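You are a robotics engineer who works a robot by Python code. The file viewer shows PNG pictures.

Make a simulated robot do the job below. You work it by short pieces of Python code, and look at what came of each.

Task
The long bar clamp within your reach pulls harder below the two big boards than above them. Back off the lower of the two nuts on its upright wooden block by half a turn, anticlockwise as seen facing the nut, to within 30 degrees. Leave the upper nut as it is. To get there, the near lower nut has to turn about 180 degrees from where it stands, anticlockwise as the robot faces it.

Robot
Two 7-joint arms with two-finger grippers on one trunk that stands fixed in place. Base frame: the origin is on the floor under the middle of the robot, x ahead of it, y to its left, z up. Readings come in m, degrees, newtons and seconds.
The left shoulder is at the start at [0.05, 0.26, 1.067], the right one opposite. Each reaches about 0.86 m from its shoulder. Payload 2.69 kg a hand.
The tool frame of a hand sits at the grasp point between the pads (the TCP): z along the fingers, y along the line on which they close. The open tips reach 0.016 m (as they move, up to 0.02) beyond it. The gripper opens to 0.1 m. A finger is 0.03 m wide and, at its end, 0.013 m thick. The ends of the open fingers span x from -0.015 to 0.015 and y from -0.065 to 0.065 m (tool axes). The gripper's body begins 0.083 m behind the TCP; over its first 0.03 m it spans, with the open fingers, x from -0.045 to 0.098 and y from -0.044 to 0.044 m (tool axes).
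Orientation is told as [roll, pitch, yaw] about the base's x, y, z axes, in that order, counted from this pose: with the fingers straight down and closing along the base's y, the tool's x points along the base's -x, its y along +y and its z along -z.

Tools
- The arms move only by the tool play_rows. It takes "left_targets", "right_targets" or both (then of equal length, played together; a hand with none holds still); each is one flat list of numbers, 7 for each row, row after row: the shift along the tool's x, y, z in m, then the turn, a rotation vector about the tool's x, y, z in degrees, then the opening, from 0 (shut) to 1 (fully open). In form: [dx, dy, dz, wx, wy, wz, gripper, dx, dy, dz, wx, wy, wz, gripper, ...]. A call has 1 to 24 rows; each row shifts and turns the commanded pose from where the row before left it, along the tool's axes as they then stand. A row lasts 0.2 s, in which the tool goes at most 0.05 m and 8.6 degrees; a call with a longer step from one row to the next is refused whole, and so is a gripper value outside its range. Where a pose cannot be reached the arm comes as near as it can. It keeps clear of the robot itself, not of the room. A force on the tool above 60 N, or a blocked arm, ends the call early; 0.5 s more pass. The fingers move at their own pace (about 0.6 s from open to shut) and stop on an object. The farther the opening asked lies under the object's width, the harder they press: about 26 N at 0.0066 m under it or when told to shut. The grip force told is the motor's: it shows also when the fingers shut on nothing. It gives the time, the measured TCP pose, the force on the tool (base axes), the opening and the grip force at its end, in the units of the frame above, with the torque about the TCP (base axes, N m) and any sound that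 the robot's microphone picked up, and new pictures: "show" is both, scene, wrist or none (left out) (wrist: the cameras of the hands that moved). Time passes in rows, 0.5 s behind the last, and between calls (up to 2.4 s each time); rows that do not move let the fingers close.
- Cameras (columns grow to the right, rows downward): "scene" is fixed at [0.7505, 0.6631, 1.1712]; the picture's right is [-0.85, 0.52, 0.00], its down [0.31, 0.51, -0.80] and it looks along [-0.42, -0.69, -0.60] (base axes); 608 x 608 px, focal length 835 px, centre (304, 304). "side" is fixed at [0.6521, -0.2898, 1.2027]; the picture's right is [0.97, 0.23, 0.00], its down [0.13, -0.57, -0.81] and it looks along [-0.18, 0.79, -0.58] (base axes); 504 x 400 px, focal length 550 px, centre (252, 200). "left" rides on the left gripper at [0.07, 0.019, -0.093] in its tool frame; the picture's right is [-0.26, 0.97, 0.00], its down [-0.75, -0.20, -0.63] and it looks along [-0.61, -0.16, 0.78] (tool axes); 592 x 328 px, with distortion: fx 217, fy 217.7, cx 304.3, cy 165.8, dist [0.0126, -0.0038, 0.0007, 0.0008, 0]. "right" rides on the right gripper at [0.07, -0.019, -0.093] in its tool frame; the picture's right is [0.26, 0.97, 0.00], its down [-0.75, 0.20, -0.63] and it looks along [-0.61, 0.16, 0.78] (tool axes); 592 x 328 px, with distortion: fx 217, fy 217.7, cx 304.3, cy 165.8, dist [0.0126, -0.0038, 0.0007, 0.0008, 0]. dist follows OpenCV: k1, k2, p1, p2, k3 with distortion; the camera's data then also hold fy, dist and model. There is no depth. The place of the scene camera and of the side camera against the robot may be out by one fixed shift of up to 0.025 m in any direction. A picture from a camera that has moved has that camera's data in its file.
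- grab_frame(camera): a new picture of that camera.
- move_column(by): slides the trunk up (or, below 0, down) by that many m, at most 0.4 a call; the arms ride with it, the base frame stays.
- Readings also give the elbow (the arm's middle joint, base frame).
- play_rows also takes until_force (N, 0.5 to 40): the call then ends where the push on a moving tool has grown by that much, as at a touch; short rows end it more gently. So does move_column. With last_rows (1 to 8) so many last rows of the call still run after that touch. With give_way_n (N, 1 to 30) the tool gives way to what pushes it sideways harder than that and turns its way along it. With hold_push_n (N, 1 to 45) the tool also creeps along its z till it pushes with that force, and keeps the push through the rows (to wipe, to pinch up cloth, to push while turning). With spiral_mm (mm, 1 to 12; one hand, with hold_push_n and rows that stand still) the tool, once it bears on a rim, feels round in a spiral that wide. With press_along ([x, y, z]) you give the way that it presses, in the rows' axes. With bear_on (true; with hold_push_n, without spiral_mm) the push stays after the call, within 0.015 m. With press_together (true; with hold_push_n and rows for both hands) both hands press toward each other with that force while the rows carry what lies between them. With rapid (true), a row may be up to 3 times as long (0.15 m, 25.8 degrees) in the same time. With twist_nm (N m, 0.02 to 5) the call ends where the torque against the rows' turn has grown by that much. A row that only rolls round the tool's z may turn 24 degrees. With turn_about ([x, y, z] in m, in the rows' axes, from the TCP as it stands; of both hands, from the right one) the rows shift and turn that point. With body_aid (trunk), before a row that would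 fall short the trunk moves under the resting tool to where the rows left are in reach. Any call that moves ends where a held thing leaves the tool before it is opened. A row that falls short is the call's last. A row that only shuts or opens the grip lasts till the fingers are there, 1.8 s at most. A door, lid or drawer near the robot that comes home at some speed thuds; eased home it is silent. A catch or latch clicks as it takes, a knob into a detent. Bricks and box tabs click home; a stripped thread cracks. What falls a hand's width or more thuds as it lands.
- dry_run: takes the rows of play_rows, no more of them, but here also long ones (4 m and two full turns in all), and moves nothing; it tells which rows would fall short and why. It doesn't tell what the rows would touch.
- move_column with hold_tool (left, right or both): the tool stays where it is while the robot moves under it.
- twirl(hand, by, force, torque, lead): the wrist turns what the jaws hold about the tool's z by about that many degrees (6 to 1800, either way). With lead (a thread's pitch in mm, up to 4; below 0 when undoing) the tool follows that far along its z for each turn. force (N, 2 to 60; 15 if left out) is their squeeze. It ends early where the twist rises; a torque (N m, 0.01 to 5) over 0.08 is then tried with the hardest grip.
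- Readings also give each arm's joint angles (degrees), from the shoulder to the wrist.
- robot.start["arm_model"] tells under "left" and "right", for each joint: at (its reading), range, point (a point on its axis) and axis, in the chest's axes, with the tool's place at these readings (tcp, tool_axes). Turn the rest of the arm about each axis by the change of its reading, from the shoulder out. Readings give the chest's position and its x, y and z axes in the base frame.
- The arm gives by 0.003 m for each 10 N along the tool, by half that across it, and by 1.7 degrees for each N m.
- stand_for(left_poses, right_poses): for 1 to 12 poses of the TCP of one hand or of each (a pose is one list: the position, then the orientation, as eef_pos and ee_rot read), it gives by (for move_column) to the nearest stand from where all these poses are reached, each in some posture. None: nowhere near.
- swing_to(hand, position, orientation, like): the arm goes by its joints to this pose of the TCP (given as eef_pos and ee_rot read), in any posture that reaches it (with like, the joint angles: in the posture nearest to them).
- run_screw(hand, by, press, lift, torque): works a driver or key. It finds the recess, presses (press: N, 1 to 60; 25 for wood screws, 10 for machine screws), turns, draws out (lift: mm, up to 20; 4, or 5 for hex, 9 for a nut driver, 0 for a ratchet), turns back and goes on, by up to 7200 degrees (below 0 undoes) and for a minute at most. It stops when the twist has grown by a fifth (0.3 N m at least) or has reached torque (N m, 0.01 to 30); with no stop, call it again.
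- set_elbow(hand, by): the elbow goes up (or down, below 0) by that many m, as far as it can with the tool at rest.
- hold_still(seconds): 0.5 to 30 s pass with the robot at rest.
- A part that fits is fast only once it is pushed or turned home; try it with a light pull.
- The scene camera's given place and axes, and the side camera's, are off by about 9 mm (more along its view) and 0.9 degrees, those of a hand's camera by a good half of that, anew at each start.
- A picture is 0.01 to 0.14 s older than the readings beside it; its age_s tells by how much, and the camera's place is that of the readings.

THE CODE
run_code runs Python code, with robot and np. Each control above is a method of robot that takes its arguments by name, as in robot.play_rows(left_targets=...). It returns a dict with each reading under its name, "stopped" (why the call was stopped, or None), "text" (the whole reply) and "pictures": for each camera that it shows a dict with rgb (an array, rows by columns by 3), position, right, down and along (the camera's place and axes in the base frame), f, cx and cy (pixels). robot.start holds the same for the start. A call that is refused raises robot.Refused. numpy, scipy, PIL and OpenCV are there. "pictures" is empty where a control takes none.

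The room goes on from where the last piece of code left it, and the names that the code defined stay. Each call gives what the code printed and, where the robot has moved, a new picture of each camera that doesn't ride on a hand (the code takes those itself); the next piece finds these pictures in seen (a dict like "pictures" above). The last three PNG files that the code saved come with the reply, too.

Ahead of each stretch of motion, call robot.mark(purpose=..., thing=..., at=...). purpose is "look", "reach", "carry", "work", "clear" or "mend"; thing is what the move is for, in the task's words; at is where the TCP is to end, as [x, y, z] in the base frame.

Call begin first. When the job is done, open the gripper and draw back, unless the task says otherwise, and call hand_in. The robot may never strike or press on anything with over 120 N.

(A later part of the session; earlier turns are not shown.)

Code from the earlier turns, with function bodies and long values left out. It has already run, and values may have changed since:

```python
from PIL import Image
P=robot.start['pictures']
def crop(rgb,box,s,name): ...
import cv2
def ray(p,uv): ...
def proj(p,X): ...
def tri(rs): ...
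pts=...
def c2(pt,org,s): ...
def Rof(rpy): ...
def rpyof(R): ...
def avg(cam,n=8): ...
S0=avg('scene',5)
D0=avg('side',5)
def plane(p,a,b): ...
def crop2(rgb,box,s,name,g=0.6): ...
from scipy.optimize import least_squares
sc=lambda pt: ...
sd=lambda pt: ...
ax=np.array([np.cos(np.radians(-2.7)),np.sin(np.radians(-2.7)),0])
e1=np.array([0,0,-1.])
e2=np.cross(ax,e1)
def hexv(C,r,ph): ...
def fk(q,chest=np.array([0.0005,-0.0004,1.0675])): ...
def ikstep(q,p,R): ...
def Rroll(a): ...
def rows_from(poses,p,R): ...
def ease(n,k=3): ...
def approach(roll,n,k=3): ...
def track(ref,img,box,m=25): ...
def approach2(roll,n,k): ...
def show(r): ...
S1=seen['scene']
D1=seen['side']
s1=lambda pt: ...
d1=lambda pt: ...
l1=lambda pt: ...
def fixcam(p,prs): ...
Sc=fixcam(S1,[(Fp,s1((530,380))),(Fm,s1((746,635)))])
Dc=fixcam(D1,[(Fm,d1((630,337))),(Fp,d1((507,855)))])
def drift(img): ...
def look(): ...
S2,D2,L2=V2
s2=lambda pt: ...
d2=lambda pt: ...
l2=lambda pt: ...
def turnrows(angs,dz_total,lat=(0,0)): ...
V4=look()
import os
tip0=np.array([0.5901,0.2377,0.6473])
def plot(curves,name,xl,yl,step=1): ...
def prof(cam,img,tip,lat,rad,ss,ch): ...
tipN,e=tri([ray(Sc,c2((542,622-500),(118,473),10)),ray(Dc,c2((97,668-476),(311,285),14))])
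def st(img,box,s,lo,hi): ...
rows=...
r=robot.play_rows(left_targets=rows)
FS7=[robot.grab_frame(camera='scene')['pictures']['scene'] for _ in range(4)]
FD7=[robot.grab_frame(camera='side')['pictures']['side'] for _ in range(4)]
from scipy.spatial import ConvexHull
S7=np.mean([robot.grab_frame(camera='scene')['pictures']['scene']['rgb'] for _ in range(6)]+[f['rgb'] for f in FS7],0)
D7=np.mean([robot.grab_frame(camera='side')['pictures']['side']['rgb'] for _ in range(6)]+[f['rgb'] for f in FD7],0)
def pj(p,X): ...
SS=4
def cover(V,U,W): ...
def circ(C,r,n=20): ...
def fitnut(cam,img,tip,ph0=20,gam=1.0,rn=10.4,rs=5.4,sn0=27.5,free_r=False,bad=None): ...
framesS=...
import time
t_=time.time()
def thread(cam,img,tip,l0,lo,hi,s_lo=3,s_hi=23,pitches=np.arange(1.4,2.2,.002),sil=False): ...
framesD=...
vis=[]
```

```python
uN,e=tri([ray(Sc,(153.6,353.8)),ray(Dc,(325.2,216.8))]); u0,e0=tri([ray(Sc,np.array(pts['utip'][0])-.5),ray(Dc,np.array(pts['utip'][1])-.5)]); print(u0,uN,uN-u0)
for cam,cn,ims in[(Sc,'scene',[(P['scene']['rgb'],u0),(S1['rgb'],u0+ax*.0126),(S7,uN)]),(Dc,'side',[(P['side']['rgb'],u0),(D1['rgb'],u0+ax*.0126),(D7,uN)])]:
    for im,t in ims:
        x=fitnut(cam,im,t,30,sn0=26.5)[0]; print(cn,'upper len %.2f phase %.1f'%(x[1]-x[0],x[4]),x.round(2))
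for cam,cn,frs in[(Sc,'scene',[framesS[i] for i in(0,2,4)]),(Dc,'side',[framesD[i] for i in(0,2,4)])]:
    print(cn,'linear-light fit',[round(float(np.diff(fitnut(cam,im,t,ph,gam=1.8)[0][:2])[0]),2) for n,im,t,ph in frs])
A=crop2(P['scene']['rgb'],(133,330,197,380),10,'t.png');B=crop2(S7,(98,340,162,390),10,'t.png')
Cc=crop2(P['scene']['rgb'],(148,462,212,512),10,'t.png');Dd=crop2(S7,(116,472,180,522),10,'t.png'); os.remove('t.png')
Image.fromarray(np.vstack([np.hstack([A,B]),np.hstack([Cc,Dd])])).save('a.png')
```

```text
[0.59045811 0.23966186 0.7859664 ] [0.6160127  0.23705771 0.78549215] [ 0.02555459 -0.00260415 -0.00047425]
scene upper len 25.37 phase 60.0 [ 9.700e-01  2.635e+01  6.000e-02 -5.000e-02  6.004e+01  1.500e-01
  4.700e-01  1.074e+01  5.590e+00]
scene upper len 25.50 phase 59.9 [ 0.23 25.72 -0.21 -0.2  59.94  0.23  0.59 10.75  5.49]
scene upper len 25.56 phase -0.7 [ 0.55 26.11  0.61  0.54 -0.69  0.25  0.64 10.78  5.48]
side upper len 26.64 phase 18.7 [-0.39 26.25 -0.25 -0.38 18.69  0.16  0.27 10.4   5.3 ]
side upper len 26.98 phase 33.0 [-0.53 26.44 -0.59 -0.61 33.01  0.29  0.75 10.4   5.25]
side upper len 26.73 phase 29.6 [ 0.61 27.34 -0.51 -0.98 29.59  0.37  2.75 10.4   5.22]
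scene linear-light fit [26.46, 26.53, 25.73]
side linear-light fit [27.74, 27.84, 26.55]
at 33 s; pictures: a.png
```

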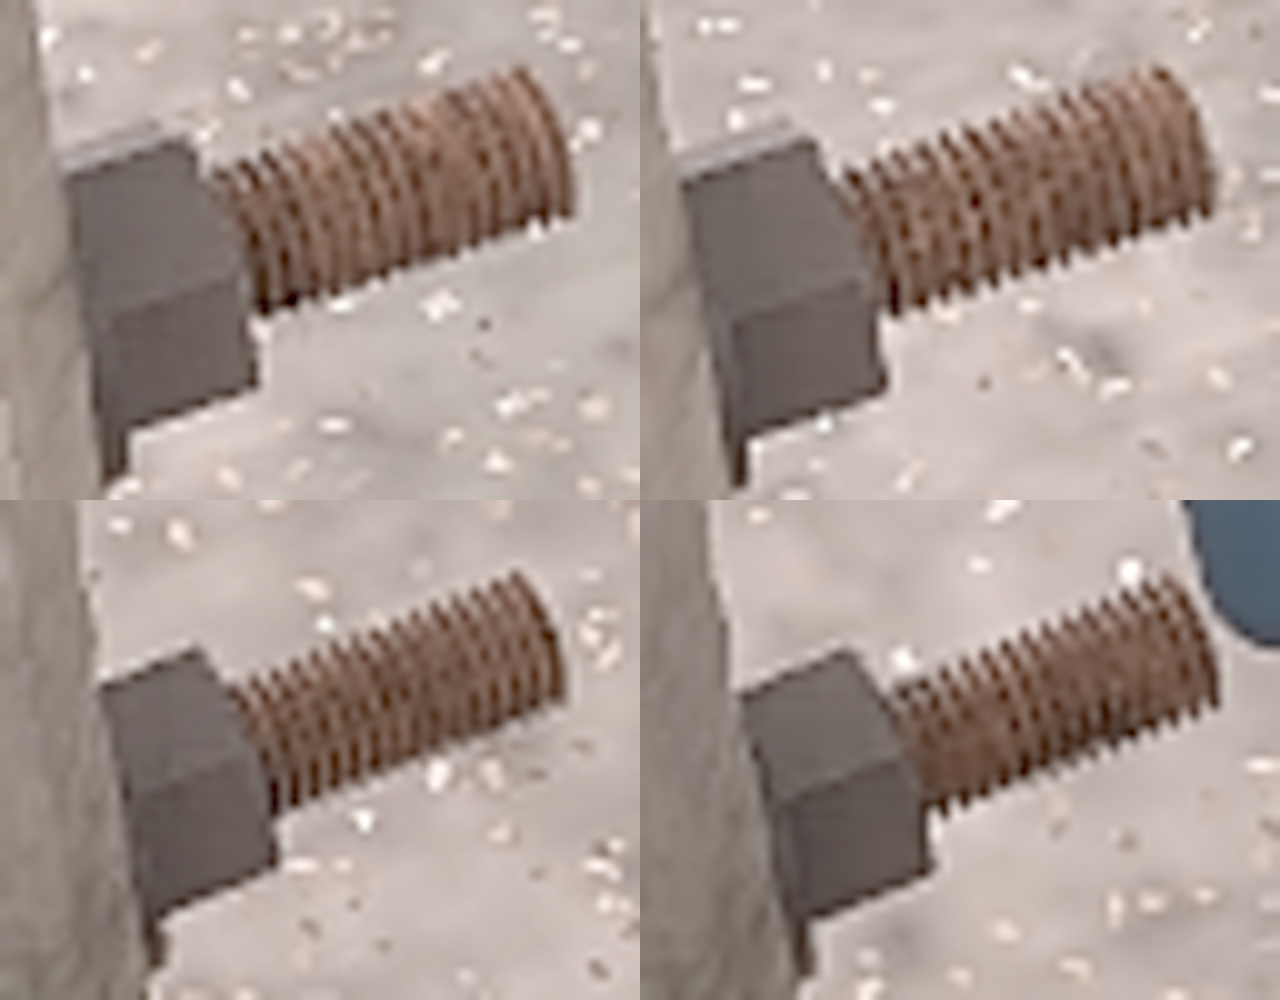

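```python
robot.mark(purpose='clear',thing='lower nut',at=[0.52,0.243,0.648])
rows=[]
for z,g in zip([-.008,-.016,-.02,-.017,-.009],[.5,.65,.8,.92,1.0]): rows+=[0,0,z,0,0,0,g]
r=robot.play_rows(left_targets=rows); show(r)
V8=look()
x=fitnut(Sc,V8[0]['rgb'],tipN,20)[0]; print('scene',x[1]-x[0],x[4])
x=fitnut(Dc,V8[1]['rgb'],tipN,18)[0]; print('side',x[1]-x[0],x[4])
```

```text
{'stopped': None, 'time': 34.7, 'left_eef_pos': [0.5189, 0.2424, 0.6493], 'left_ee_rot': [89.1, -71.6, -91.7], 'left_contact_force': [0.2, -0.6, -0.6], 'left_ft_torque': [-0.01, -0.01, 0.01], 'left_opening': 0.1001, 'left_grasp_force': 0.1, 'left_joint angles': [19.7, 41.0, -71.3, 88.6, -75.1, -56.5, 107.6], 'left_elbow': [0.1452, 0.4604, 0.8241], "left joints allow a turn about the tool's z of": [290.0, -60.0], 'chest position': [0.0004, -0.0001, 1.067]}
block (-38.91, 10.64, 0.91)
scene 25.736711817528484 15.681494468702832
side 26.71147224515298 21.111213407975946
at 35 s; pictures: scene, side, a.png, b.png, c.png
```

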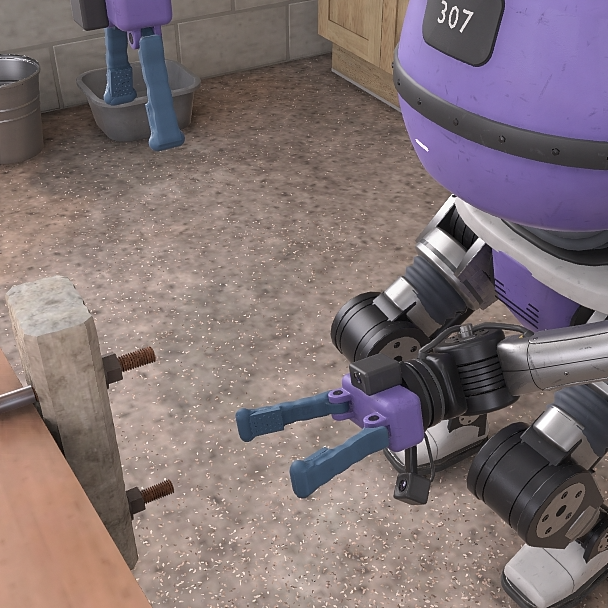

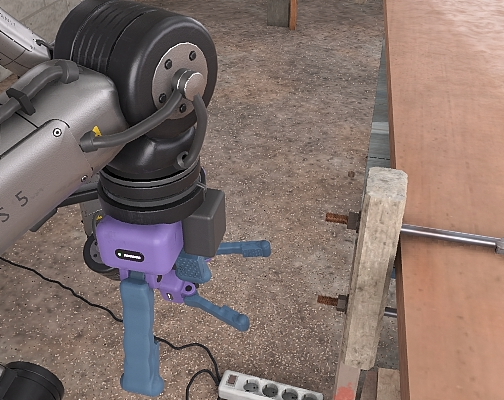

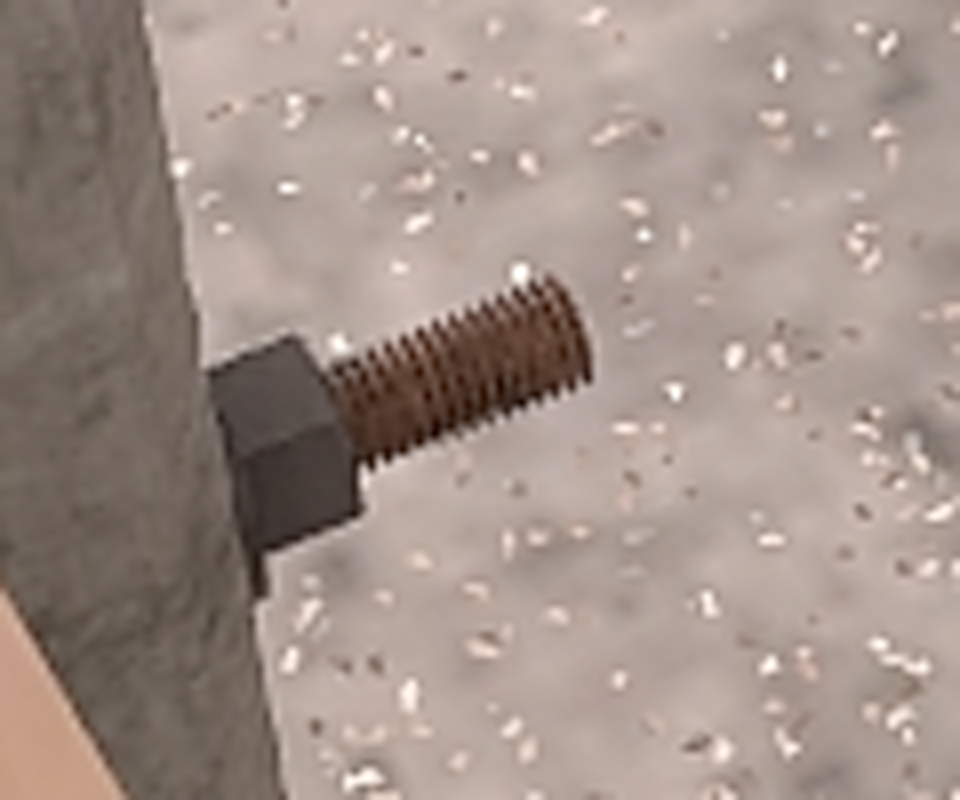

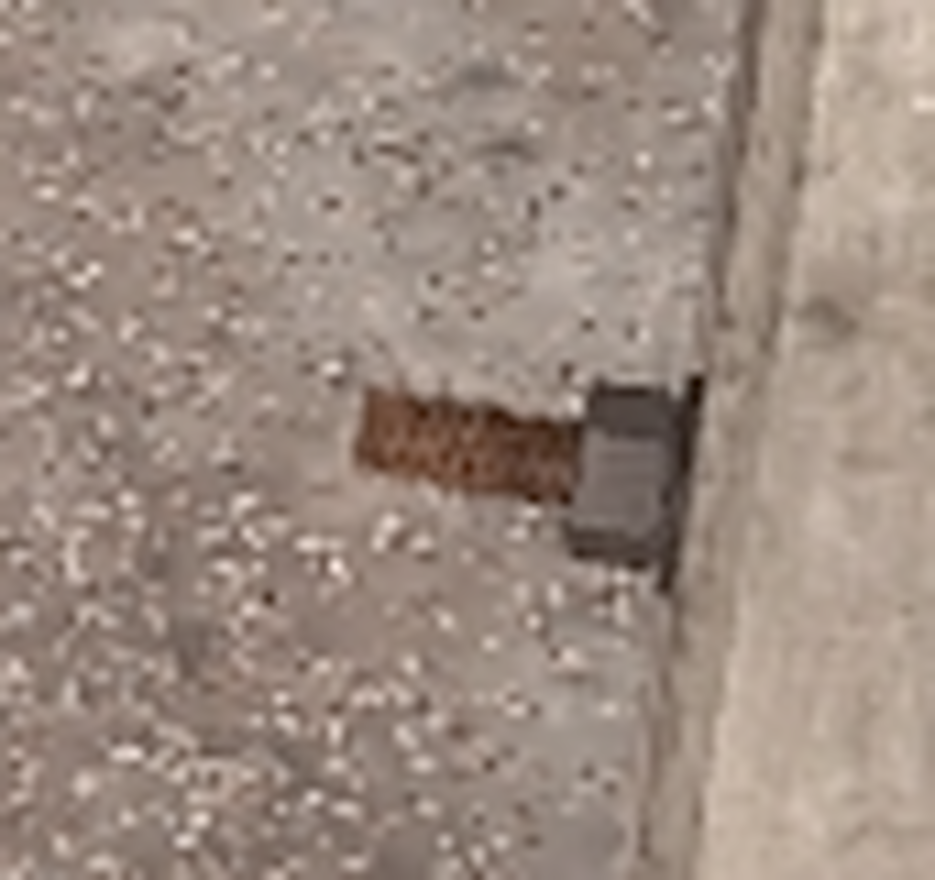

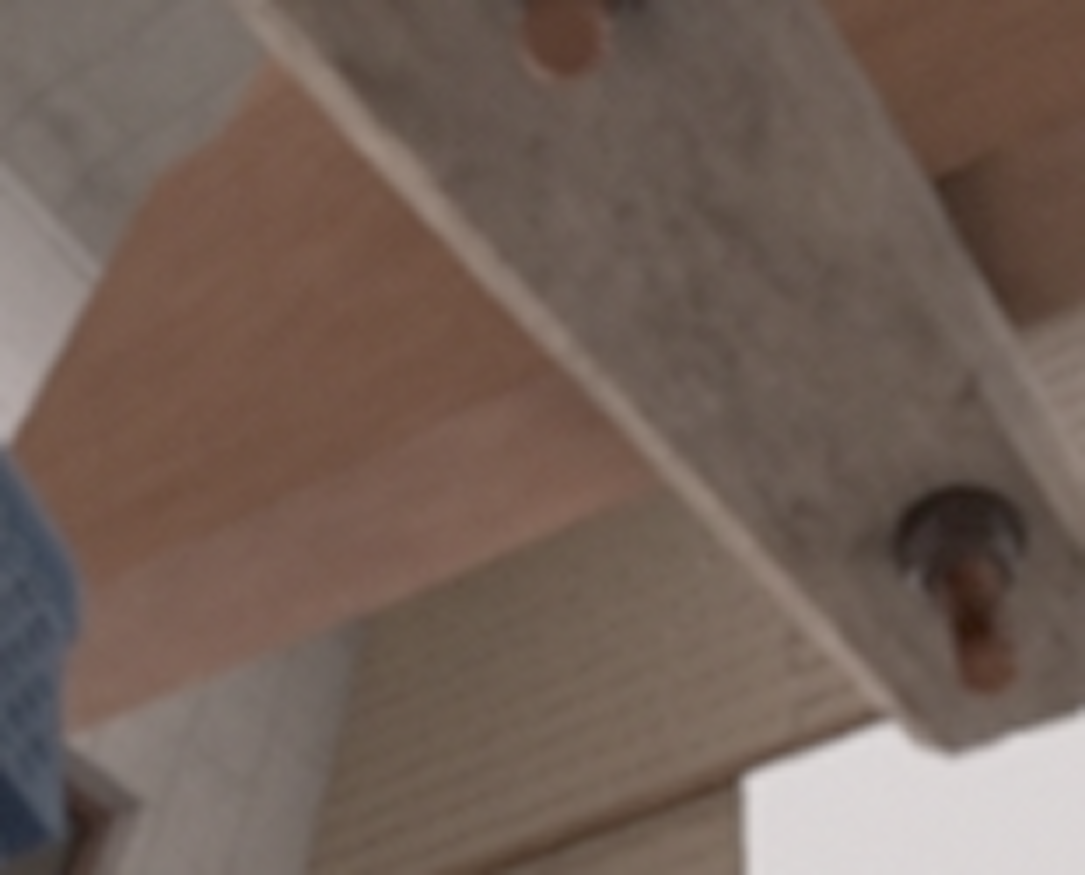

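Request:
hand_in()

```text
Handed in.
```

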